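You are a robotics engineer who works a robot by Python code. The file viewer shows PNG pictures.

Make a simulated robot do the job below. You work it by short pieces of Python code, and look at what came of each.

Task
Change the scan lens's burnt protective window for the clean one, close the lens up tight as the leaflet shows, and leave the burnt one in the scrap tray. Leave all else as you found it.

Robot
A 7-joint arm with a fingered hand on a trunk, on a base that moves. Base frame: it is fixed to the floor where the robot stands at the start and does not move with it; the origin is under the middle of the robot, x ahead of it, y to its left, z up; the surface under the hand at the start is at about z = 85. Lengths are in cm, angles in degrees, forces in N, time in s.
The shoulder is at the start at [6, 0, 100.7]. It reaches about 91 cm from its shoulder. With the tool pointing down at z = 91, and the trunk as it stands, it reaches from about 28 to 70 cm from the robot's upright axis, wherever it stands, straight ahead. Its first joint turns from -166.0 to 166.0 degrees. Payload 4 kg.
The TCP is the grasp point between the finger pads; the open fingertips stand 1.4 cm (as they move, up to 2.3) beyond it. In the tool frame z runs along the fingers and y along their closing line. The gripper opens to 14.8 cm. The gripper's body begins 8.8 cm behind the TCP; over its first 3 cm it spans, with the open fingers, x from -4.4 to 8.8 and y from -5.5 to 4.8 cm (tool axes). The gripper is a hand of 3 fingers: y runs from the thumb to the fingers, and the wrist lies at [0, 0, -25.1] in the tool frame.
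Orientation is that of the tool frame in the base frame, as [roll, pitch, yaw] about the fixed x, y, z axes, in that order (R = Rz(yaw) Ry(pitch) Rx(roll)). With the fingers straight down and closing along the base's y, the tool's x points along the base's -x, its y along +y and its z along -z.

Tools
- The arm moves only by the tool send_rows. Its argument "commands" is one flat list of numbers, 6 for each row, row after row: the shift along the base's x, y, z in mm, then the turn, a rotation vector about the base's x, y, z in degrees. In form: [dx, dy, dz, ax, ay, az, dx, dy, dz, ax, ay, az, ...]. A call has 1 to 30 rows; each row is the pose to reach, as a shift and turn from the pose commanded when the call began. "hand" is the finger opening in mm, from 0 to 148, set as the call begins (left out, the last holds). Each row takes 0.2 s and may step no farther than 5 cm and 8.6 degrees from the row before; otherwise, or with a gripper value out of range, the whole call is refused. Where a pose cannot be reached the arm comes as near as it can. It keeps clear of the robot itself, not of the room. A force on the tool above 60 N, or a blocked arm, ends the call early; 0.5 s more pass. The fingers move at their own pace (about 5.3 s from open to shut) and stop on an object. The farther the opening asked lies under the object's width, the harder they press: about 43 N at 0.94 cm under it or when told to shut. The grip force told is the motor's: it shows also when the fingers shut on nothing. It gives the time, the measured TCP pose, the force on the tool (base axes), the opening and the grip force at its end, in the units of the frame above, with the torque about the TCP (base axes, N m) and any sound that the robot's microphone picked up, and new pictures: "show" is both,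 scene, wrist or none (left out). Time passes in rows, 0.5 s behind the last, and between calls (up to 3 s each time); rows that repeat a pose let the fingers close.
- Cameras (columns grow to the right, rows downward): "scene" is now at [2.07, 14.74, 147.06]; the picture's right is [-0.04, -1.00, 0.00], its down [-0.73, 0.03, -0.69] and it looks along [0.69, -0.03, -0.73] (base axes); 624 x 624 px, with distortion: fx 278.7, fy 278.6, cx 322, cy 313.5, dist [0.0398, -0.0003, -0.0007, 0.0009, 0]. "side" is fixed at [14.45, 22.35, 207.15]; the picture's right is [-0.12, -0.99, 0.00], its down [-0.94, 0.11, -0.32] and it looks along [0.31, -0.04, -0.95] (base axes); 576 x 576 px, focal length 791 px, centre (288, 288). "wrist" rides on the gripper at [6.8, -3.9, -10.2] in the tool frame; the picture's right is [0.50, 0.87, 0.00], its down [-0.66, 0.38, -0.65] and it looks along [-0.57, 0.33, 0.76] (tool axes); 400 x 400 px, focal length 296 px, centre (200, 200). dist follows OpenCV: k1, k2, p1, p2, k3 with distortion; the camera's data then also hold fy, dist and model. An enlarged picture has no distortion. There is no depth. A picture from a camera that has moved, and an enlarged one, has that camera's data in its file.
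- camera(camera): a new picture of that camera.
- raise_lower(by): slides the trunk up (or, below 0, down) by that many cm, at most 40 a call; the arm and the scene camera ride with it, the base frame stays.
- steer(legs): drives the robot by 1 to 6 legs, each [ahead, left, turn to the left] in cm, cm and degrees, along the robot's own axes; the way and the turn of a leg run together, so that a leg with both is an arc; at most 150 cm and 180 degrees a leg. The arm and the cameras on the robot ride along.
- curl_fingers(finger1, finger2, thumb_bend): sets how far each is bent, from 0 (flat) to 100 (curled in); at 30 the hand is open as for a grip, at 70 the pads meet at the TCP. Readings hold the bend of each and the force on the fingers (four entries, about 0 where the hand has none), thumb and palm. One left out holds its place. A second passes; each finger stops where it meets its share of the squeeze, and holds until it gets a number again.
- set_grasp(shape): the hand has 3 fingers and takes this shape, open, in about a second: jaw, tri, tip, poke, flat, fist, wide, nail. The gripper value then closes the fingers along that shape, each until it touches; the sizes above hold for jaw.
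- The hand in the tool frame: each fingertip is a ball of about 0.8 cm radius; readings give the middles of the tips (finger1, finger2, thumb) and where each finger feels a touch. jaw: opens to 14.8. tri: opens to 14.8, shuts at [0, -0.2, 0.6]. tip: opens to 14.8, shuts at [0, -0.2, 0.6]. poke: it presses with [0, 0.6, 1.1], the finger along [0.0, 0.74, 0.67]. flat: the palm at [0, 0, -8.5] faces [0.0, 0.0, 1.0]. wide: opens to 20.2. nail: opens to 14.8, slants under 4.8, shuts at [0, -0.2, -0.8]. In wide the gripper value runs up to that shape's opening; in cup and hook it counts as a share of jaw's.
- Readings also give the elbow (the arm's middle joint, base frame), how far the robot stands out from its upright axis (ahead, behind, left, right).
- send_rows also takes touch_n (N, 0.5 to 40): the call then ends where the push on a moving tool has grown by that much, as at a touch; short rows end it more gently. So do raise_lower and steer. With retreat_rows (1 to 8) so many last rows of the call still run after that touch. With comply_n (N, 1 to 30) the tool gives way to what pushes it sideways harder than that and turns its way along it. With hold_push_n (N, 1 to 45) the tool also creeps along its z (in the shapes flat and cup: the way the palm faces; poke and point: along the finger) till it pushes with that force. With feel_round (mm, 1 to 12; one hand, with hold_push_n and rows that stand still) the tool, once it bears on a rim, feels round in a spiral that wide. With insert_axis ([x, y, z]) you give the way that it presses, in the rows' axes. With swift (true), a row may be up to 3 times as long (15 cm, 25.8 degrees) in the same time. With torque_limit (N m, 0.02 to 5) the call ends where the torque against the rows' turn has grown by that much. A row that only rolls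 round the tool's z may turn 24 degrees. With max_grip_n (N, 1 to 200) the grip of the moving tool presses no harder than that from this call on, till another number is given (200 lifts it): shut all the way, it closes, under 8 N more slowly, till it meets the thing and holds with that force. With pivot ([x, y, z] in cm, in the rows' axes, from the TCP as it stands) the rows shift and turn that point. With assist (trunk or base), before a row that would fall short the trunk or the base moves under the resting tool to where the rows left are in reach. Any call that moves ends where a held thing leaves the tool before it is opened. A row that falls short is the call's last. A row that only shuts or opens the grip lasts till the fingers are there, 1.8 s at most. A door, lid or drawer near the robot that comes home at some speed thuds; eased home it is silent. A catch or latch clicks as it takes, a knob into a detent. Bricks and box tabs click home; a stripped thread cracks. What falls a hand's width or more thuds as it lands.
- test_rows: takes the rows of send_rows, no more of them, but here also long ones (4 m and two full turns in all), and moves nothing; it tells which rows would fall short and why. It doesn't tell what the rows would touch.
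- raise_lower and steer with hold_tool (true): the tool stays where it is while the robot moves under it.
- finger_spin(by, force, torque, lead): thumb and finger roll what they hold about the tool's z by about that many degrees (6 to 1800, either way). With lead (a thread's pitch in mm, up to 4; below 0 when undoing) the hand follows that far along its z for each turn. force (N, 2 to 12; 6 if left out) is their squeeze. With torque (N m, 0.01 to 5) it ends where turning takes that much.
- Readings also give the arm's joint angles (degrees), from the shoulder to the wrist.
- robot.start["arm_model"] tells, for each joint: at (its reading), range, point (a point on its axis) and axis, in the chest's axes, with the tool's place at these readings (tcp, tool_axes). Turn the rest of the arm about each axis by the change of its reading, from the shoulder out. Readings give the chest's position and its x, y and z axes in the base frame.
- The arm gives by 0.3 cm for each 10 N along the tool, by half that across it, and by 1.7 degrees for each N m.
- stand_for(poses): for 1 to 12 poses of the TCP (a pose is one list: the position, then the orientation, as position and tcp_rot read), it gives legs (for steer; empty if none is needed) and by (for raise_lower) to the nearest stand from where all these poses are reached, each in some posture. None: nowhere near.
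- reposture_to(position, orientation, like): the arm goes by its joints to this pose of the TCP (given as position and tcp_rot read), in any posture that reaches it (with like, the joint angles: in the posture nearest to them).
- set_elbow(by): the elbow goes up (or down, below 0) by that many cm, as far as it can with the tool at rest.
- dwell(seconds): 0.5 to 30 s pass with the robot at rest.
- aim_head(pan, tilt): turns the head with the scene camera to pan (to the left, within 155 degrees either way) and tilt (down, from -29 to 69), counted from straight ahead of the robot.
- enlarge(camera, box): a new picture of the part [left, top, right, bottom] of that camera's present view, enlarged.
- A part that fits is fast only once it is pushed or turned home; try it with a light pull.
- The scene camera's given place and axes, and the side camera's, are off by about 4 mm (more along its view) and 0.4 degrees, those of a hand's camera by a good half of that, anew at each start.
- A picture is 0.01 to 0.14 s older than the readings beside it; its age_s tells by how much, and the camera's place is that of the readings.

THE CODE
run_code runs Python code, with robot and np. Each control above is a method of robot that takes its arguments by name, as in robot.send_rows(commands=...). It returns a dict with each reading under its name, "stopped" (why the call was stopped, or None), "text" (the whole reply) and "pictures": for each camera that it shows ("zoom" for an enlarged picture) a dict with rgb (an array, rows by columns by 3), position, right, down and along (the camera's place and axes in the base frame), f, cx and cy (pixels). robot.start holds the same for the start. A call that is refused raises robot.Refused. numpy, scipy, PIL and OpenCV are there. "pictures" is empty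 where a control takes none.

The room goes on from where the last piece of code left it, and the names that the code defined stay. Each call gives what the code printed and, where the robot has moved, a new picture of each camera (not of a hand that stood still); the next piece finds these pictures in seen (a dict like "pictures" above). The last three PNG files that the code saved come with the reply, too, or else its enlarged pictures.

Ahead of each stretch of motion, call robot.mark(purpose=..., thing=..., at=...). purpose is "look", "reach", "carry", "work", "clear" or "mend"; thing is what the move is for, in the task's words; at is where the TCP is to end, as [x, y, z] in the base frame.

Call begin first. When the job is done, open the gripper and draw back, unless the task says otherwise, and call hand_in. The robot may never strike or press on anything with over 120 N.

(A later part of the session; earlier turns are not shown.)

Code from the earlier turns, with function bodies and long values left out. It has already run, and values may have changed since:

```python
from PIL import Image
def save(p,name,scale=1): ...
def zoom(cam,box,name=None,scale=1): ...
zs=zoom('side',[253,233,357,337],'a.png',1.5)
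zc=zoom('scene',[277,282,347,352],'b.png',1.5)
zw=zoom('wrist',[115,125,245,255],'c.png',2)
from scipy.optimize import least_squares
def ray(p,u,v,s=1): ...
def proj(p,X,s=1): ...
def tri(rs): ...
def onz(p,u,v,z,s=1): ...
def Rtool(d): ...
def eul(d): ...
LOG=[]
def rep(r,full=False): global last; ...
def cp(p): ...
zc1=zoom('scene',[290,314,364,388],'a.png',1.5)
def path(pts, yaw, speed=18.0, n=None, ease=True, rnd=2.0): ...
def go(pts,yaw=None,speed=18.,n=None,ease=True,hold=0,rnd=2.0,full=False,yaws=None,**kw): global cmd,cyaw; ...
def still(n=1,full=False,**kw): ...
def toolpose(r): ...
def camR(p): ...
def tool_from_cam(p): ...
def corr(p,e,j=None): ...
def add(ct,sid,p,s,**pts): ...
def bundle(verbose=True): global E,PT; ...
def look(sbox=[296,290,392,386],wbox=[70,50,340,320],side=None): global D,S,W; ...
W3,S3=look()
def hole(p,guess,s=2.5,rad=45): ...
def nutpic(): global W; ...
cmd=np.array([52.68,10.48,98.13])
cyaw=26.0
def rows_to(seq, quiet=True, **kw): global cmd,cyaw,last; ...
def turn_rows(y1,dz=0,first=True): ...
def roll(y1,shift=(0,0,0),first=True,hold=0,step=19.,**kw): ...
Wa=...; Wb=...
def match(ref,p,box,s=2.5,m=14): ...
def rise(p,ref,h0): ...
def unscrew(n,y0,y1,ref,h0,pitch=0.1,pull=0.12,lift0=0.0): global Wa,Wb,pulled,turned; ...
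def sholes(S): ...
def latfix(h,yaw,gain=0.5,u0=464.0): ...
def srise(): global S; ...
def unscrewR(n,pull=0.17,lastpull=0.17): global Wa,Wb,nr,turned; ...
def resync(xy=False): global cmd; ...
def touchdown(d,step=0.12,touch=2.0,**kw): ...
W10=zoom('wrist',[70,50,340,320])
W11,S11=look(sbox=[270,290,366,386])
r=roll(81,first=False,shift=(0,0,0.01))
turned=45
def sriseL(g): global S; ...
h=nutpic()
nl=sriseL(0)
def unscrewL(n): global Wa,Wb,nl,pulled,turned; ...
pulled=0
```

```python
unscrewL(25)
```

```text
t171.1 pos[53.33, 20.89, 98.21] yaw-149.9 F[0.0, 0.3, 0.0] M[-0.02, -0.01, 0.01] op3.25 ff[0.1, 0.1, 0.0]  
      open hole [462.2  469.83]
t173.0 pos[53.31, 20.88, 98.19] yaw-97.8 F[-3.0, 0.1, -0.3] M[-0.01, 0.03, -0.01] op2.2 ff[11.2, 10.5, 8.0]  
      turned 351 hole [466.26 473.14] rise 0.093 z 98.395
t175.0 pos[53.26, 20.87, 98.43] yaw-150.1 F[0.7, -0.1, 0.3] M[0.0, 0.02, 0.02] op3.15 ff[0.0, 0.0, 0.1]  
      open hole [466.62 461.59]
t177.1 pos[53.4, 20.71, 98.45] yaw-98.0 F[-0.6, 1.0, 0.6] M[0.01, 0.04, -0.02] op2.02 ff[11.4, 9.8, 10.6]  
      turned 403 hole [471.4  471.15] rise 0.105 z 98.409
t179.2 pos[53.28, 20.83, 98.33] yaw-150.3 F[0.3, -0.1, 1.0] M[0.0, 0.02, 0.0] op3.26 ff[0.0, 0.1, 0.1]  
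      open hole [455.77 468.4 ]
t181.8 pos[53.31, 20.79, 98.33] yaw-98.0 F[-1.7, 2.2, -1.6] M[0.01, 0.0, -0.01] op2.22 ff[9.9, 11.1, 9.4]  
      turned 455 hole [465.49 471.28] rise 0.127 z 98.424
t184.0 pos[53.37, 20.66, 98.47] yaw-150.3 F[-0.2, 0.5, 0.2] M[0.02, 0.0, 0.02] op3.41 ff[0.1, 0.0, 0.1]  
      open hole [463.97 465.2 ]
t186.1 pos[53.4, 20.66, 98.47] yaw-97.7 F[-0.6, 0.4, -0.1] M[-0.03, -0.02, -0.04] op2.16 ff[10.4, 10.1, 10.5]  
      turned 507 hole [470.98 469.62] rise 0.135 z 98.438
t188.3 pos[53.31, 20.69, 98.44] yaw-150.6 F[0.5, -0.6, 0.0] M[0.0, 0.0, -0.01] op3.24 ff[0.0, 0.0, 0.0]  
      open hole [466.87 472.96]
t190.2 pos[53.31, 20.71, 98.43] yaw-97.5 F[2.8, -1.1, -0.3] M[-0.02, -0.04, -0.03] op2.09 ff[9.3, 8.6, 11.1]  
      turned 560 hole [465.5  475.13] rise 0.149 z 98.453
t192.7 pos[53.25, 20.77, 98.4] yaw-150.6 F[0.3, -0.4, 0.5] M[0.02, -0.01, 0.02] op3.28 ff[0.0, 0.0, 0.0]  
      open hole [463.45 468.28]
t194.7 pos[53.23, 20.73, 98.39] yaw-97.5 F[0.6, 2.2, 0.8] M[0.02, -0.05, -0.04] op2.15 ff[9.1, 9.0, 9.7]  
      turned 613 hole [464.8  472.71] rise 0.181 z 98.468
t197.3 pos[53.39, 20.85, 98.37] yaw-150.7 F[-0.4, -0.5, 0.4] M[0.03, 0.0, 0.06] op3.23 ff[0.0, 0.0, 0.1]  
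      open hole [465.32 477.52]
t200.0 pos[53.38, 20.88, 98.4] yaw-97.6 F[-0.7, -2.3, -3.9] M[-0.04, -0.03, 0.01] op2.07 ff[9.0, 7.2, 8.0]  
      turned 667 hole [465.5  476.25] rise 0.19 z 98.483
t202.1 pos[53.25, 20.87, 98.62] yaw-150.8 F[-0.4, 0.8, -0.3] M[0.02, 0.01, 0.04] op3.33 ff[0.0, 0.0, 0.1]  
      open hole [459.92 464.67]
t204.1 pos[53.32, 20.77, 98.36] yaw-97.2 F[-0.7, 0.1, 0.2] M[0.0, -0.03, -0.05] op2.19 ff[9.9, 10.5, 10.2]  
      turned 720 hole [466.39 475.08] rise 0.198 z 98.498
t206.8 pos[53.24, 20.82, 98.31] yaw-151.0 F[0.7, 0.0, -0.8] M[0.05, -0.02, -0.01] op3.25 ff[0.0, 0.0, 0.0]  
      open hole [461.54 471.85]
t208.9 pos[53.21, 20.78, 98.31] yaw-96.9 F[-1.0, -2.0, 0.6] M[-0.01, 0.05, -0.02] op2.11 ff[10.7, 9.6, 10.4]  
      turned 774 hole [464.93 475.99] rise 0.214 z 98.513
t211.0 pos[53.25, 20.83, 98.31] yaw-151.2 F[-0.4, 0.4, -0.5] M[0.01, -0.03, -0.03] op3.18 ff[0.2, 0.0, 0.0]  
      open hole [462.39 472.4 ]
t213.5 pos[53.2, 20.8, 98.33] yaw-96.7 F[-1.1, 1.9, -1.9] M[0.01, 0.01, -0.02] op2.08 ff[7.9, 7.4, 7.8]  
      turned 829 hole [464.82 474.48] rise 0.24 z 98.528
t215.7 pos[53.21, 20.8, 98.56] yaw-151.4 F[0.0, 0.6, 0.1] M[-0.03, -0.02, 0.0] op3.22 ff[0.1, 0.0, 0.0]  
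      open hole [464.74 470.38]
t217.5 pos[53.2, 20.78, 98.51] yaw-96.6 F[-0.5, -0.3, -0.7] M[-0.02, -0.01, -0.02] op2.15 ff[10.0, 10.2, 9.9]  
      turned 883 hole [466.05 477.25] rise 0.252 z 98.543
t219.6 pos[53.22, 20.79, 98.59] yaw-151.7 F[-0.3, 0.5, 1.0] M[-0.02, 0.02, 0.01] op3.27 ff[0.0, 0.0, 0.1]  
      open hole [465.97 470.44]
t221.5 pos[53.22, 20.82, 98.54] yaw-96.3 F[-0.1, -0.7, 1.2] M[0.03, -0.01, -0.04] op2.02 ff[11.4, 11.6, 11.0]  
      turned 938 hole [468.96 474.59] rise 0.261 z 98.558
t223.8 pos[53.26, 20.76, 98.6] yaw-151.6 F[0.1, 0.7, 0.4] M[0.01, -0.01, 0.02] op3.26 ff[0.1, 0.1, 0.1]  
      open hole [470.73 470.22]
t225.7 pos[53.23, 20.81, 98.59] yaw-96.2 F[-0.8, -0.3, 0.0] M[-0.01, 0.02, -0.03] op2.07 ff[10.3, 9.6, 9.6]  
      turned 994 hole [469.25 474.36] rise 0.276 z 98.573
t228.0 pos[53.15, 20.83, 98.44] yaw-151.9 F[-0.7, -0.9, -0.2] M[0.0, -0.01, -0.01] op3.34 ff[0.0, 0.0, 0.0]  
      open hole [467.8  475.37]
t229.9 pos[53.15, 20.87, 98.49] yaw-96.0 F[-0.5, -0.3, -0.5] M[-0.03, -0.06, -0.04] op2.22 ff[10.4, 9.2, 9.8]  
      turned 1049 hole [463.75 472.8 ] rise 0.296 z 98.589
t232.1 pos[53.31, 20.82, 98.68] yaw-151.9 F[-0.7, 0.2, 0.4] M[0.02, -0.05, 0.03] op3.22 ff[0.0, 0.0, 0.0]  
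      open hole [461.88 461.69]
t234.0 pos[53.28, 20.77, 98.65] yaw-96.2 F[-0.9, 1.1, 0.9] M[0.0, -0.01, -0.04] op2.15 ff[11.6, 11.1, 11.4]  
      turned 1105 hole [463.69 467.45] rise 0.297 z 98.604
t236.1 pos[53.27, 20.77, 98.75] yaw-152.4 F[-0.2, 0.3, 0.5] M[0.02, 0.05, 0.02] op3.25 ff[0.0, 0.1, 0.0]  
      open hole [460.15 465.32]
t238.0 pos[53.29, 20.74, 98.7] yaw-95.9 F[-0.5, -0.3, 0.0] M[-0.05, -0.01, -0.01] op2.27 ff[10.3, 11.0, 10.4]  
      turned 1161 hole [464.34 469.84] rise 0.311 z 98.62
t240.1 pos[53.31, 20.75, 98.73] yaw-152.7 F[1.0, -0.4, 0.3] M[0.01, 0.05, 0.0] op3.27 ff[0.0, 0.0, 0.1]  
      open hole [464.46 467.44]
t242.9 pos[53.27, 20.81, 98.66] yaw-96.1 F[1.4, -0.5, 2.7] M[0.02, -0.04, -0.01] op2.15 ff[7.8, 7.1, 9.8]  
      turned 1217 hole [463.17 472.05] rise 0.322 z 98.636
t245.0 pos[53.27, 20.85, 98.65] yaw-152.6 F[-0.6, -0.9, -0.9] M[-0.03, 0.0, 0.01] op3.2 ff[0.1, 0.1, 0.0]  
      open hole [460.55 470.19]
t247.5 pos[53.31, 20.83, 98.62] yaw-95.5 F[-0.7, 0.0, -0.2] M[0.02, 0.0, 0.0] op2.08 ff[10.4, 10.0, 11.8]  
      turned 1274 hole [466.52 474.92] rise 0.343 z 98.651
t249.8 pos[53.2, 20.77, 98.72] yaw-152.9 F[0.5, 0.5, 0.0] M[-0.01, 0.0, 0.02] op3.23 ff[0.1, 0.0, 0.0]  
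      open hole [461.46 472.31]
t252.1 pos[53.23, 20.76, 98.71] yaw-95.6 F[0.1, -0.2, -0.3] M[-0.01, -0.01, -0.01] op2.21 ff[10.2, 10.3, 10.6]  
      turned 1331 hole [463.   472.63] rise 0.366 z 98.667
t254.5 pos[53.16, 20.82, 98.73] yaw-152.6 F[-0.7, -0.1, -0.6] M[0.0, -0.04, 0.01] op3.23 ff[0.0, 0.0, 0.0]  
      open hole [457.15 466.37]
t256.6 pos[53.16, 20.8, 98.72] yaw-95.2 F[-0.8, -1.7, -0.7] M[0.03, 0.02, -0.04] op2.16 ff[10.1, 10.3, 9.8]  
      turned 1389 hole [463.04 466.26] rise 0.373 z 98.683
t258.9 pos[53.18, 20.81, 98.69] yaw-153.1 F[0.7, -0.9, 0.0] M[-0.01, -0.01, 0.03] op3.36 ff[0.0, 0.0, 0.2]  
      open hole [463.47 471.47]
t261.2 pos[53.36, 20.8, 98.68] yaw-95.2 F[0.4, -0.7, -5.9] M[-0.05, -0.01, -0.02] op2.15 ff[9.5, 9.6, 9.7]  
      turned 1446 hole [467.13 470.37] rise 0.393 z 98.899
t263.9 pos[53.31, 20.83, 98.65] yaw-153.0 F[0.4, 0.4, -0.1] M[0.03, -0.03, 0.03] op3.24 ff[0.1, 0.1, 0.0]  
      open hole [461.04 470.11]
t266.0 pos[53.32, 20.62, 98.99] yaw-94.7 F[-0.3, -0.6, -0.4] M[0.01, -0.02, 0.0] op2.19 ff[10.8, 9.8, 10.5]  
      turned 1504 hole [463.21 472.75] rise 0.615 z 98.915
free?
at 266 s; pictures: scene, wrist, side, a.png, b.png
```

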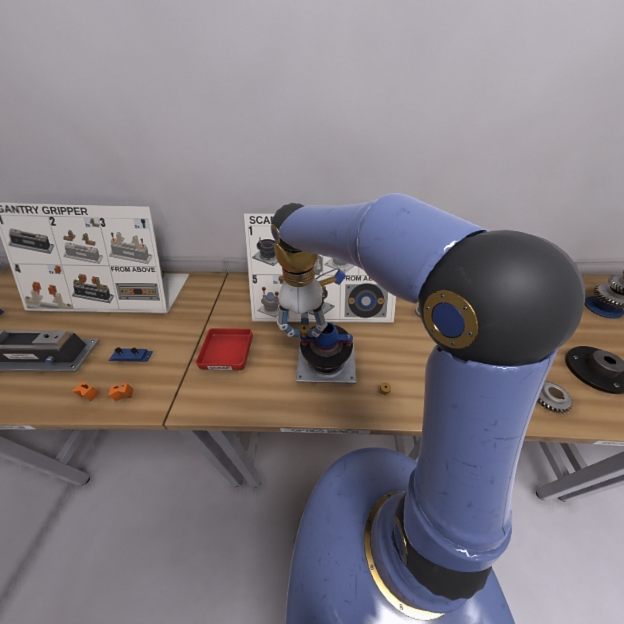

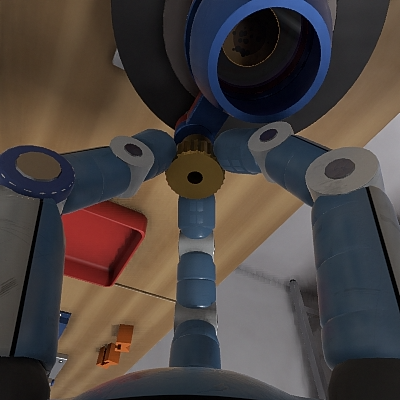

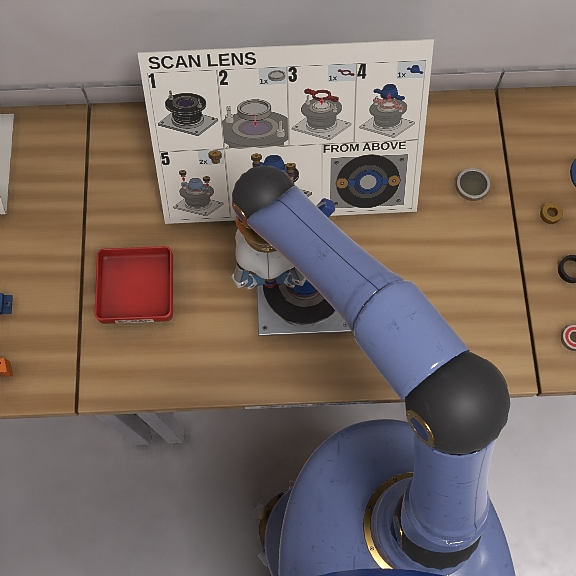

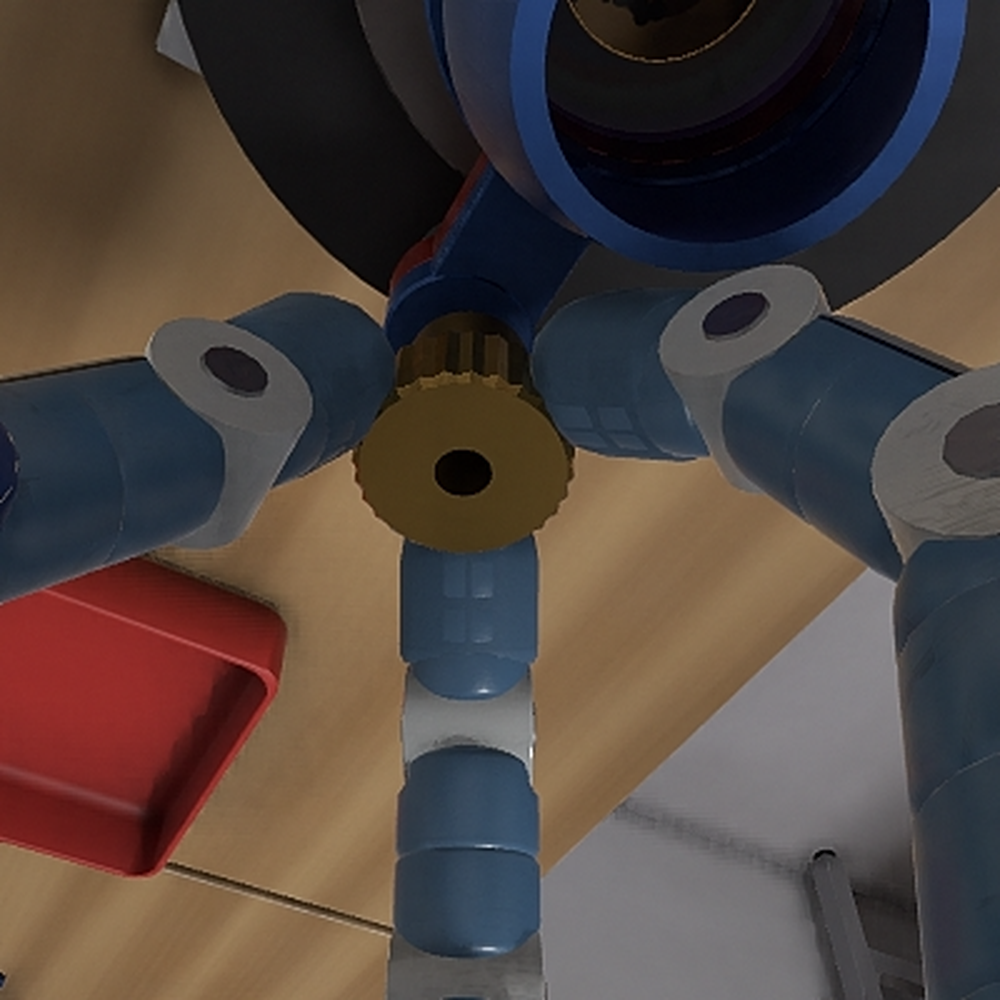

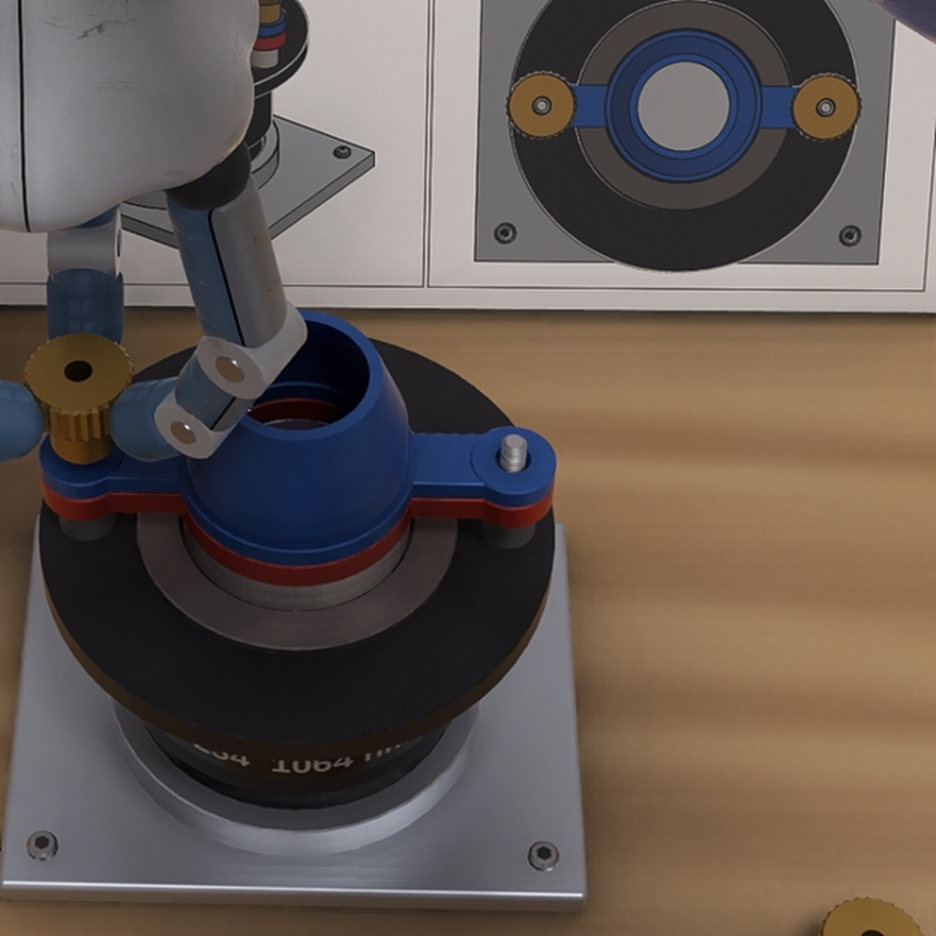

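```python
LfreeW=Wb;LfreeS=S;Lfree=(cmd.copy(),cyaw);print(Lfree)
print('mean reading over strokes',np.mean([l['position'][:2] for l in LOG[-40:]],0))
robot.mark(purpose='carry',thing='left thumb nut (lay aside on the bench)',at=[44,30,87.4])
c0=cmd.copy();y0_=cyaw
def ys(X):
    d=np.linalg.norm(X[:,:2]-c0[:2],axis=1);k=np.argmax(d>0.3);n=len(X)
    u=np.clip((np.arange(n)-k+1)/(n-k),0,1);return y0_+(56-y0_)*u
r=go([c0+[0,0,2.6],[50,24.5,101.5],[44,30,96],[44,30,87.9]],yaw=56,speed=18,rnd=1.2,yaws=ys)
r=touchdown(1.0)
W12,S12=look(sbox=[215,340,311,436]);print(hole(W12,(464,470)))
```

```text
(array([53.25, 20.72, 98.92]), 85.01775999461611)
mean reading over strokes [53.26 20.79]
t 268.6 stop None pos [43.87, 30.11, 87.83] rot [-179.9, -0.2, -123.7] F [0.2, 0.2, -0.2] M [0.02, 0.02, 0.01] open 2.2 gf 11.7 
   ff [9.7, 9.9, 0.0, 0.1, 10.6, 0.0] tips [[1.61, 0.87, 0.53], [-1.51, 0.91, 0.62], [-0.02, -1.84, 0.55]]
    {'touch': [[1.17, 0.58, 0.56], [-1.01, 0.69, 0.66], [-0.11, -1.35, 0.55]], "joints allow a turn about the tool's z of": [330.0, -130.0]}
   cmd [44.  30.  87.9] 56.0
t 270.7 stop stopped in row 8: the force on the tool changed by as much as was asked; the commanded pose now lies on the row's line, as far along as the tool got pos [43.95, 29.87, 87.28] rot [-180.0, -0.1, -124.2] F [1.0, 0.1, 0.1] M [-0.03, -0.01, -0.03] open 2.17 gf 11.8 
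   ff [10.2, 10.4, 0.1, 0.0, 11.1, 0.1] tips [[1.61, 0.87, 0.53], [-1.51, 0.91, 0.62], [-0.01, -1.74, 0.54]]
    {'touch': [[1.17, 0.61, 0.55], [-1.02, 0.73, 0.61], [-0.12, -1.32, 0.5]], "joints allow a turn about the tool's z of": [330.0, -130.0], 'stopped in row 8': "the force on the tool changed by as much as was asked; the commanded pose now lies on the row's line, as far along as the tool got"}
   cmd [44.  30.  86.9] 56.0
!!! STOPPED: cmd must be resynced: stopped in row 8: the force on the tool changed by as much as was asked; the commanded pose now lies on the row's line, as far along as the tool got
resync [43.97 29.88 87.32] -> [44.   30.   87.32]
tool from cam [43.98 29.99 87.36] [-179.92   -0.28 -124.03]
(array([464.5 , 473.37]), np.int64(341))
at 271 s; pictures: scene, wrist, side, a.png, b.png
```

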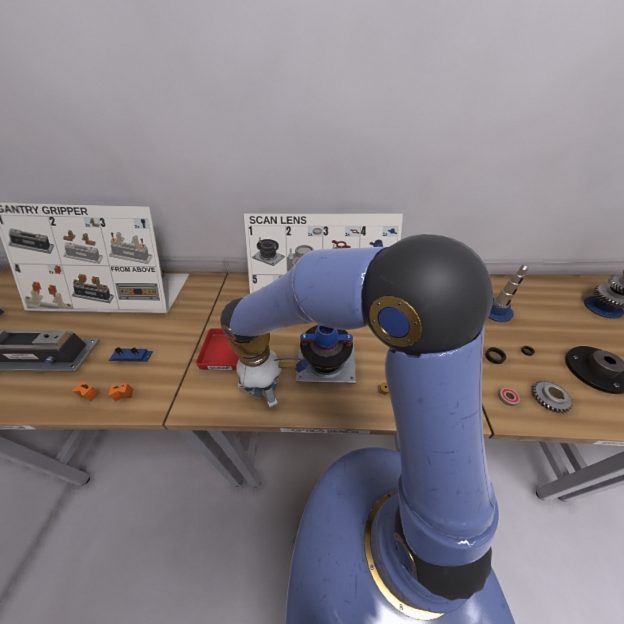

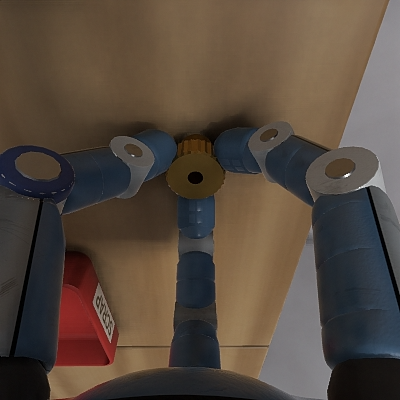

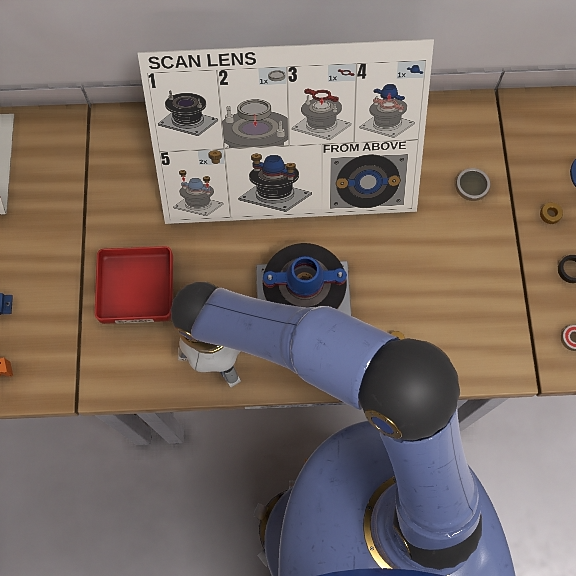

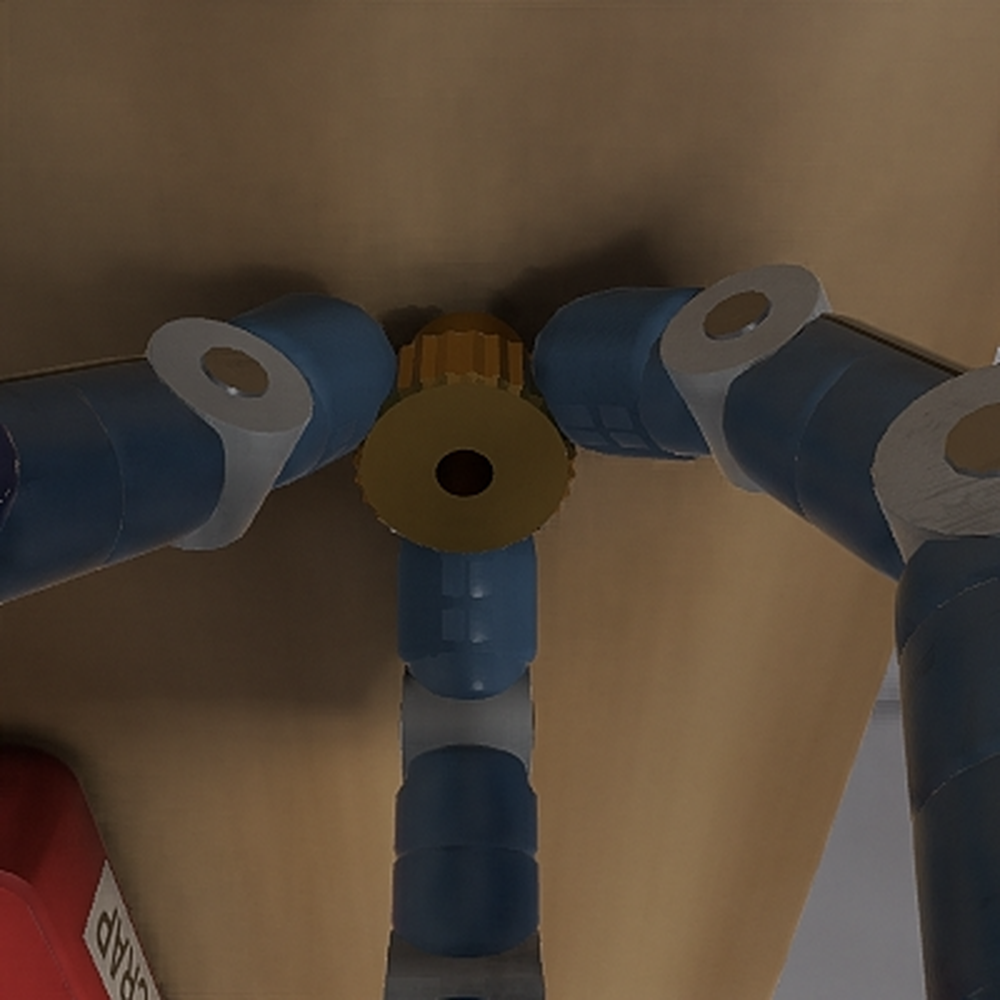

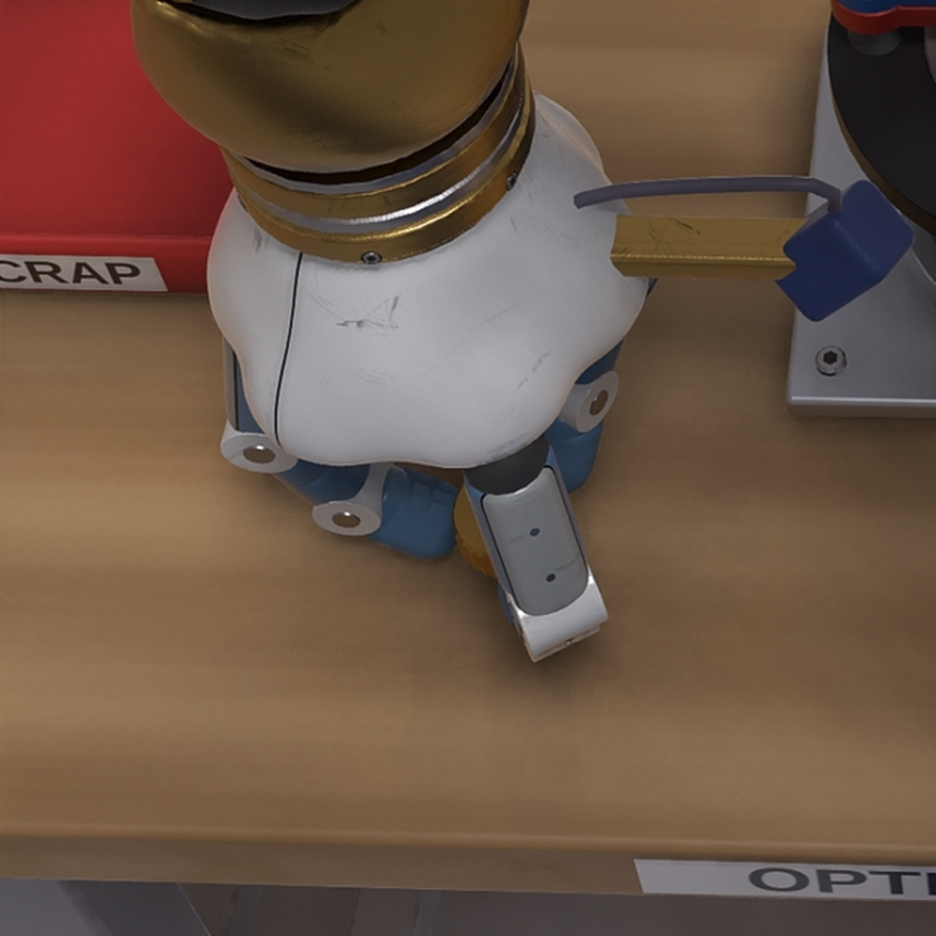

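```python
parkL=(cmd.copy(),cyaw)
from PIL import ImageDraw
C0=(PT['nutL']+PT['nutR'])/2;AX=PT['nutL']-PT['nutR'];HS=np.linalg.norm(AX)/2;AX/=2*HS;print(C0,HS,np.degrees(np.arctan2(AX[1],AX[0])))
def circ(c,z,r,n=90):
    a=np.linspace(0,2*np.pi,n);return np.stack([c[0]+r*np.cos(a),c[1]+r*np.sin(a),z+0*a],1)
def overlay(p,ct,curves,name,s=1.5,j=None,crop=None):
    q=corr(p,E[ct],j);im=Image.fromarray(np.asarray(p['rgb']).astype(np.uint8));im=im.resize((int(im.width*s),int(im.height*s)),Image.LANCZOS);d=ImageDraw.Draw(im)
    for X,col in curves:
        for u,v in proj(q,X,s): d.ellipse([u-1.3,v-1.3,u+0.3,v+0.3],fill=col)
    if crop: im=im.crop(crop)
    im.save(name)
def unproj(p,ct,u,v,s,z=None,r=None,c=None):
    o,d=ray(corr(p,E[ct]),u,v,s)
    if z is not None: return o+d*(z-o[2])/d[2]
    oo=(o-c)[:2];a=d[:2]@d[:2];b=oo@d[:2];t=(-b-np.sqrt(b*b-a*(oo@oo-r*r)))/a;return o+t*d
# front edges in scene (zc1) and side (zs) give radius and height
def front(pc,ps):
    rs=[ray(corr(zc1,E['scene']),*pc,1.5),ray(corr(zs,E['side']),*ps,1.5)]
    def f(x): return [np.linalg.norm((o+d*(x[1]-o[2])/d[2]-C0)[:2])-x[0] for o,d in rs]
    return least_squares(f,[3,95]).x
for k,a,b in [('dome foot',(462,397),(425,498)),('blue top',(462,410),(425,513)),('blue/red',(462,429),(425,525)),('red bottom',(462,455),(425,538)),('seat rim',(462,488),(425,555)),('grey ring',(462,537),(425,613)),('flange',(462,658),(425,744))]: print(k,front(a,b))
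cur=[(circ(C0,98.6,2.0),'yellow'),(circ(C0,96.6,2.6),'cyan'),(circ(C0,95.7,2.6),'cyan'),(circ(C0,95.7,2.8),'yellow'),(circ(C0,95.1,2.8),'yellow'),(circ(C0,94.3,2.8),'lime'),(circ(C0,93.3,2.85),'white'),(circ(C0,93.3,6.35),'white'),(circ(PT['nutL'],98.04,1.25),'white'),(circ(PT['nutR'],98.04,1.25),'white')]
overlay(zc,'scene',cur,'a.png');overlay(zw,'wrist',cur,'b.png',2.5)
Sx=zoom('scene',[296,310,356,370],'c.png',1.5)
```

```text
[53.04 15.72 98.04] 5.20491524715688 85.8401547173653
dome foot [ 2.63 95.71]
blue top [ 2.9  95.69]
blue/red [ 2.97 95.2 ]
red bottom [ 2.94 94.38]
seat rim [ 2.93 93.32]
grey ring [ 4.03 93.35]
flange [ 6.39 92.99]
at 271 s; pictures: a.png, b.png, c.png
```

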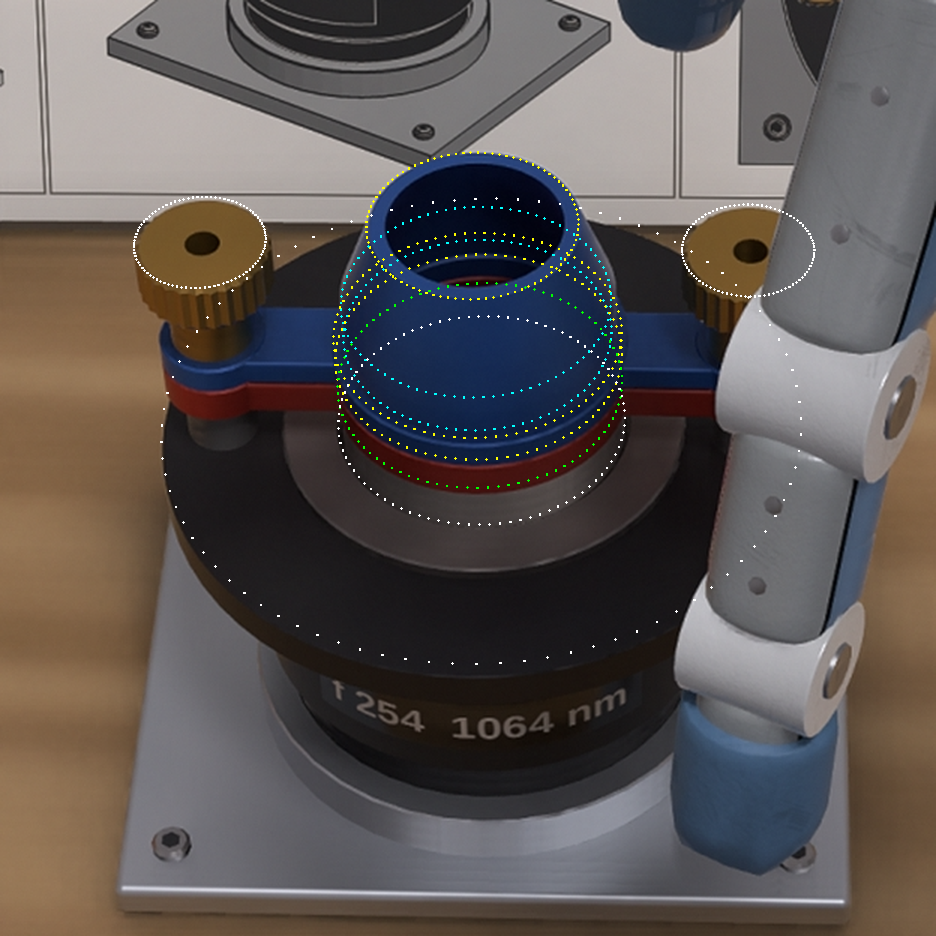

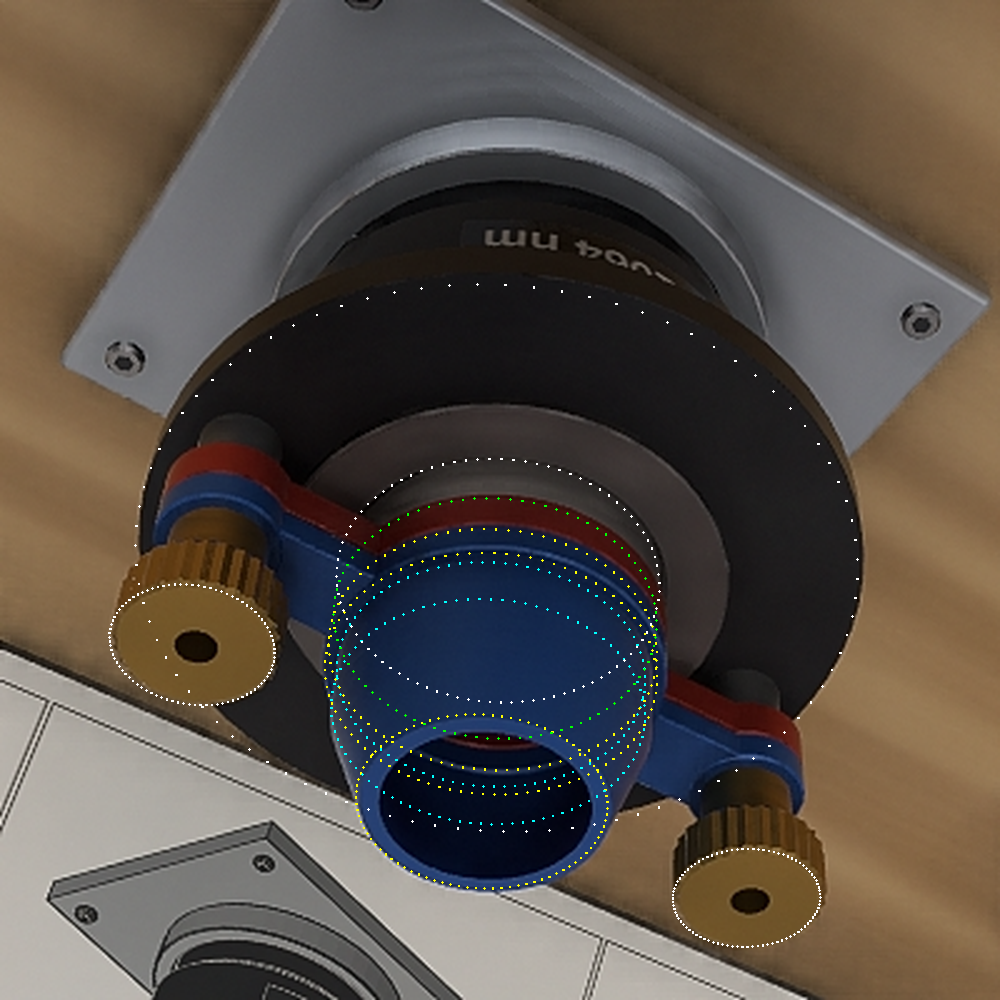

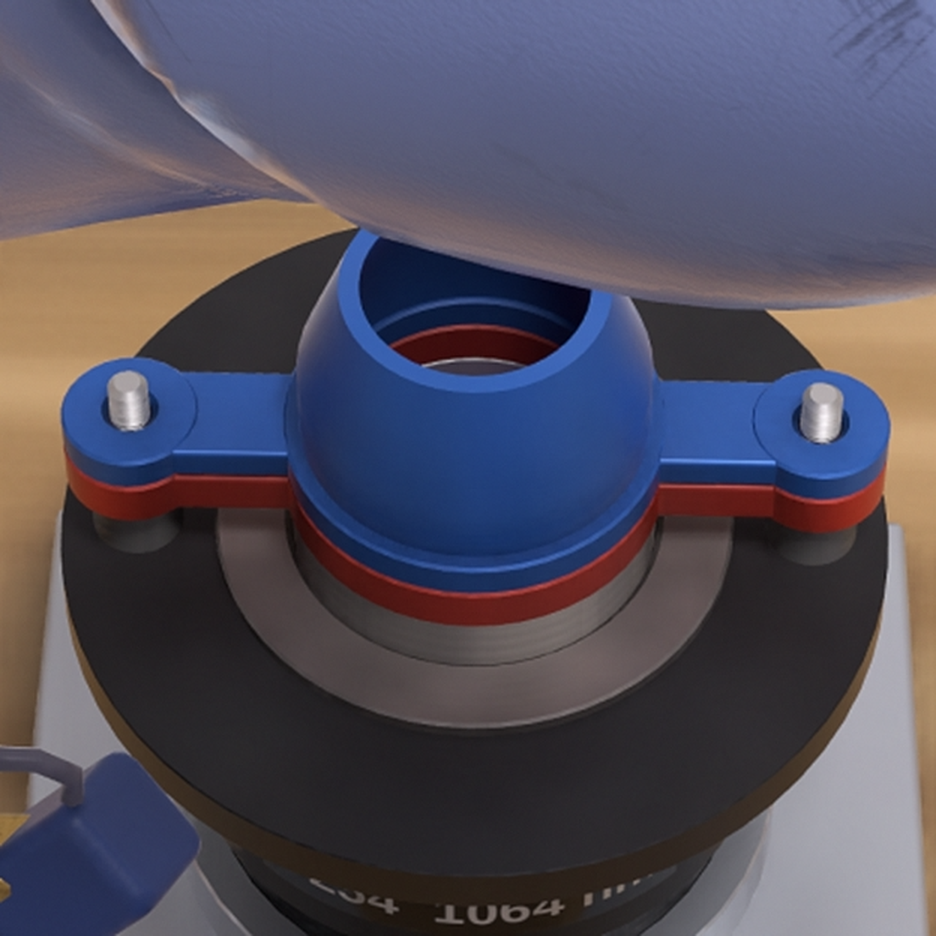

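```python
robot.mark(purpose='clear',thing='left thumb nut',at=[44,30,92])
r=still(1,hand=36)
W13=zoom('wrist',[70,50,340,320]);print('parked hole',hole(W13,(464,470)))
LC=np.array([52.95,15.6])
robot.mark(purpose='reach',thing='blue nozzle of the scan lens',at=[52.95,15.6,96.95])
r=go([[44,30,94],[47,24,102.5],[*LC,102.5],[*LC,96.95]],yaw=26,speed=20,hand=68)
FULL=[0,0,400,400]
W14,S14=look(sbox=[280,290,376,386],wbox=[20,0,380,360])
```

```text
t 271.9 stop None pos [43.95, 29.87, 87.25] rot [-180.0, -0.1, -124.2] F [1.5, -0.4, 1.0] M [0.04, 0.04, -0.01] open 3.52 gf 0.0 
   ff [0.0, 0.1, 0.0, 0.0, 0.0, 0.1] tips [[2.24, 1.36, 0.6], [-2.32, 1.28, 0.57], [0.05, -2.43, 0.57]]
    {'mean force': [-0.01, 0.24, 0.87], "joints allow a turn about the tool's z of": [330.0, -130.0]}
parked hole (array([465.92, 475.32]), np.int64(337))
t 274.6 stop None pos [53.06, 15.71, 96.89] rot [179.8, -0.1, -153.9] F [0.4, 0.4, -1.0] M [-0.01, 0.0, -0.01] open 6.76 gf 0.0 
   ff [0.0, 0.1, 0.0, 0.0, 0.0, 0.1] tips [[3.56, 2.12, 0.62], [-3.61, 2.1, 0.59], [0.01, -4.21, 0.59]]
    {"joints allow a turn about the tool's z of": [270.0, -80.0]}
   cmd [52.95 15.6  96.95] 26.0
tool from cam [53.05 15.77 96.84] [ 179.79   -0.01 -153.83]
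at 275 s; pictures: scene, wrist, side, a.png, b.png
```

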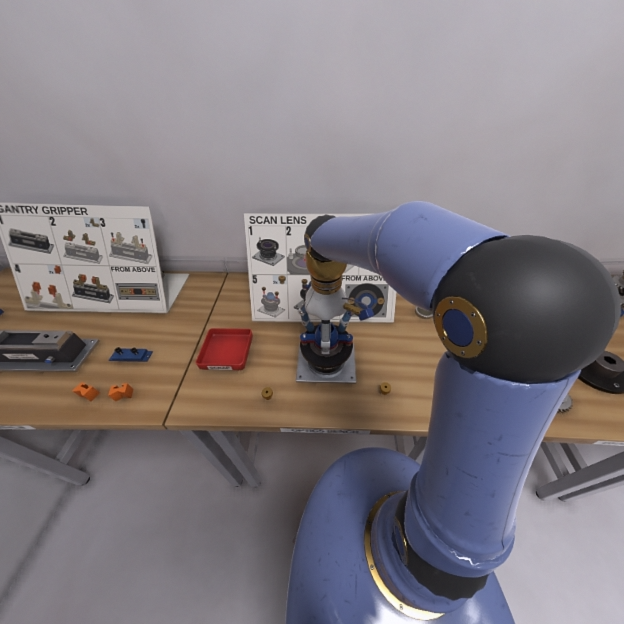

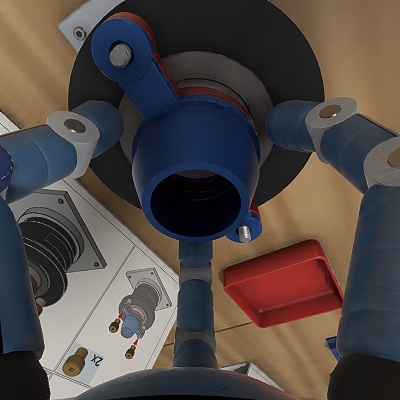

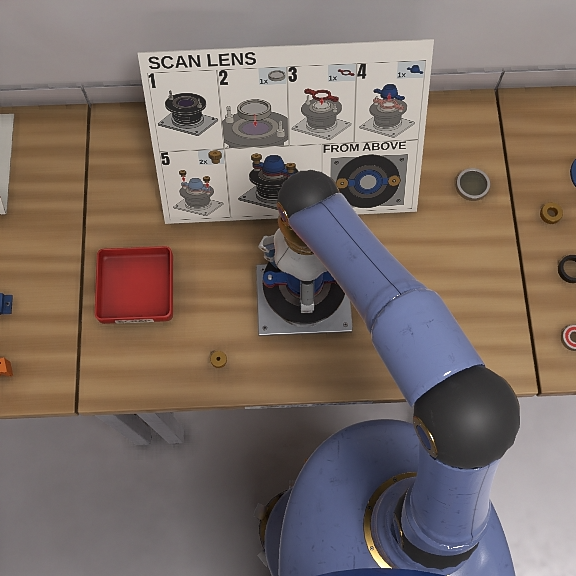

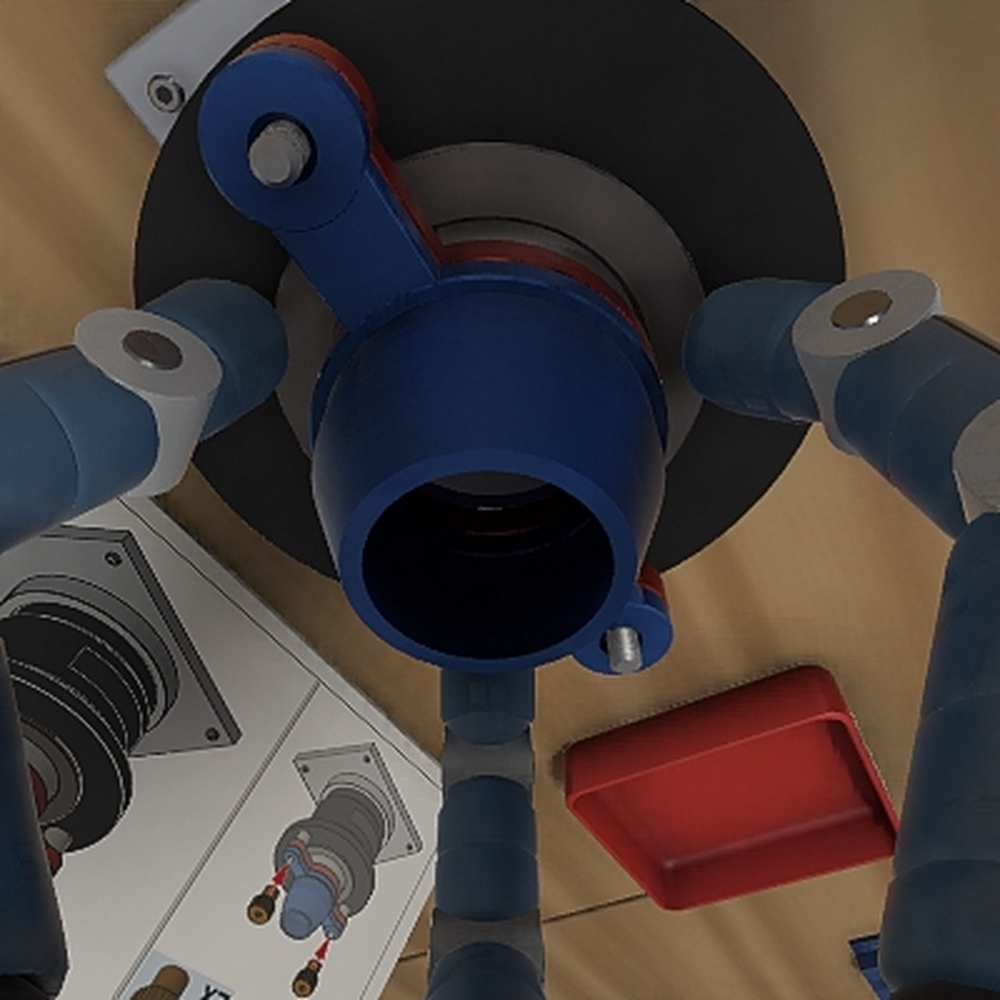

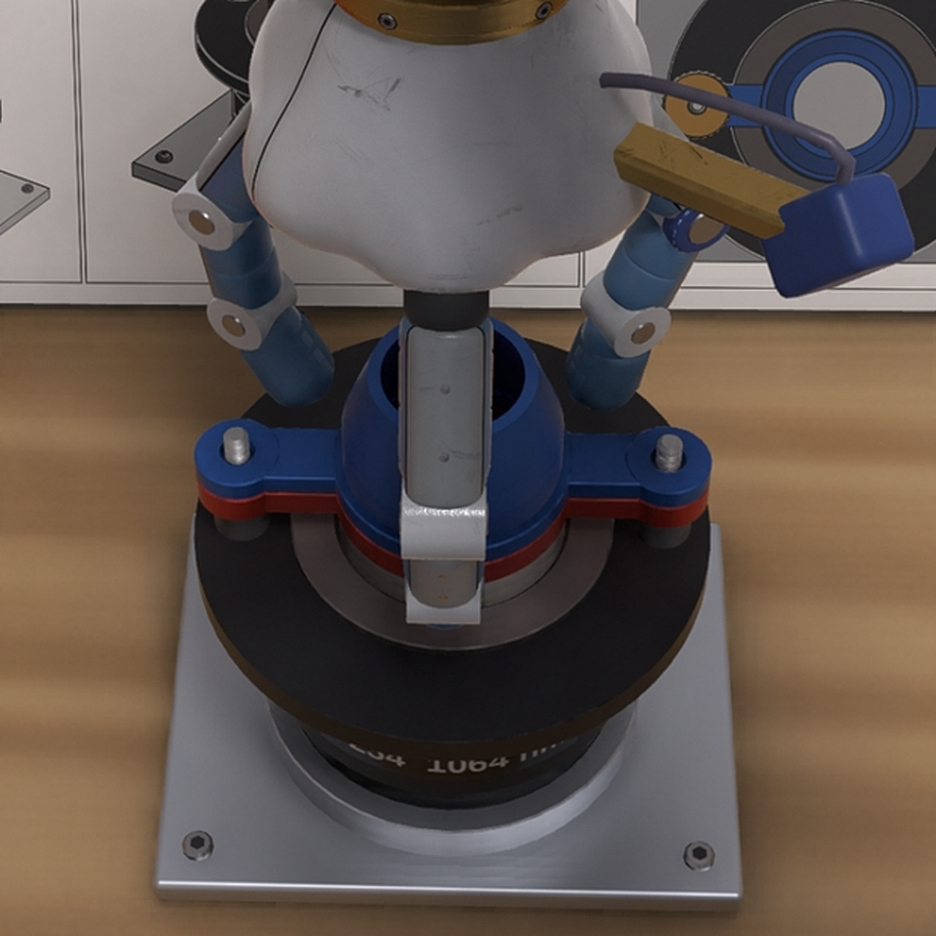

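```python
SB=[280,290,376,386];WB=[20,0,380,360]
r=still(2,hand=0,max_grip_n=10)
W15,S15=look(sbox=SB,wbox=WB)
```

```text
t 276.2 stop None pos [53.0, 15.63, 96.85] rot [179.9, 0.0, -153.8] F [-0.2, -1.2, 1.6] M [-0.01, -0.01, 0.01] open 5.1 gf 4.9 
   ff [4.4, 4.2, 0.0, 0.0, 4.9, 0.0] tips [[2.88, 1.72, 0.51], [-2.7, 1.51, 0.52], [-0.02, -3.32, 0.59]]
    {'mean force': [0.12, -0.29, 0.65], 'touch': [[2.5, 1.41, 0.83], [-2.35, 1.25, 0.84], [0.03, -2.85, 0.83]], "joints allow a turn about the tool's z of": [270.0, -80.0]}
tool from cam [52.87 15.84 97.01] [ 179.86    0.06 -153.77]
at 276 s; pictures: scene, wrist, side, a.png, b.png
```

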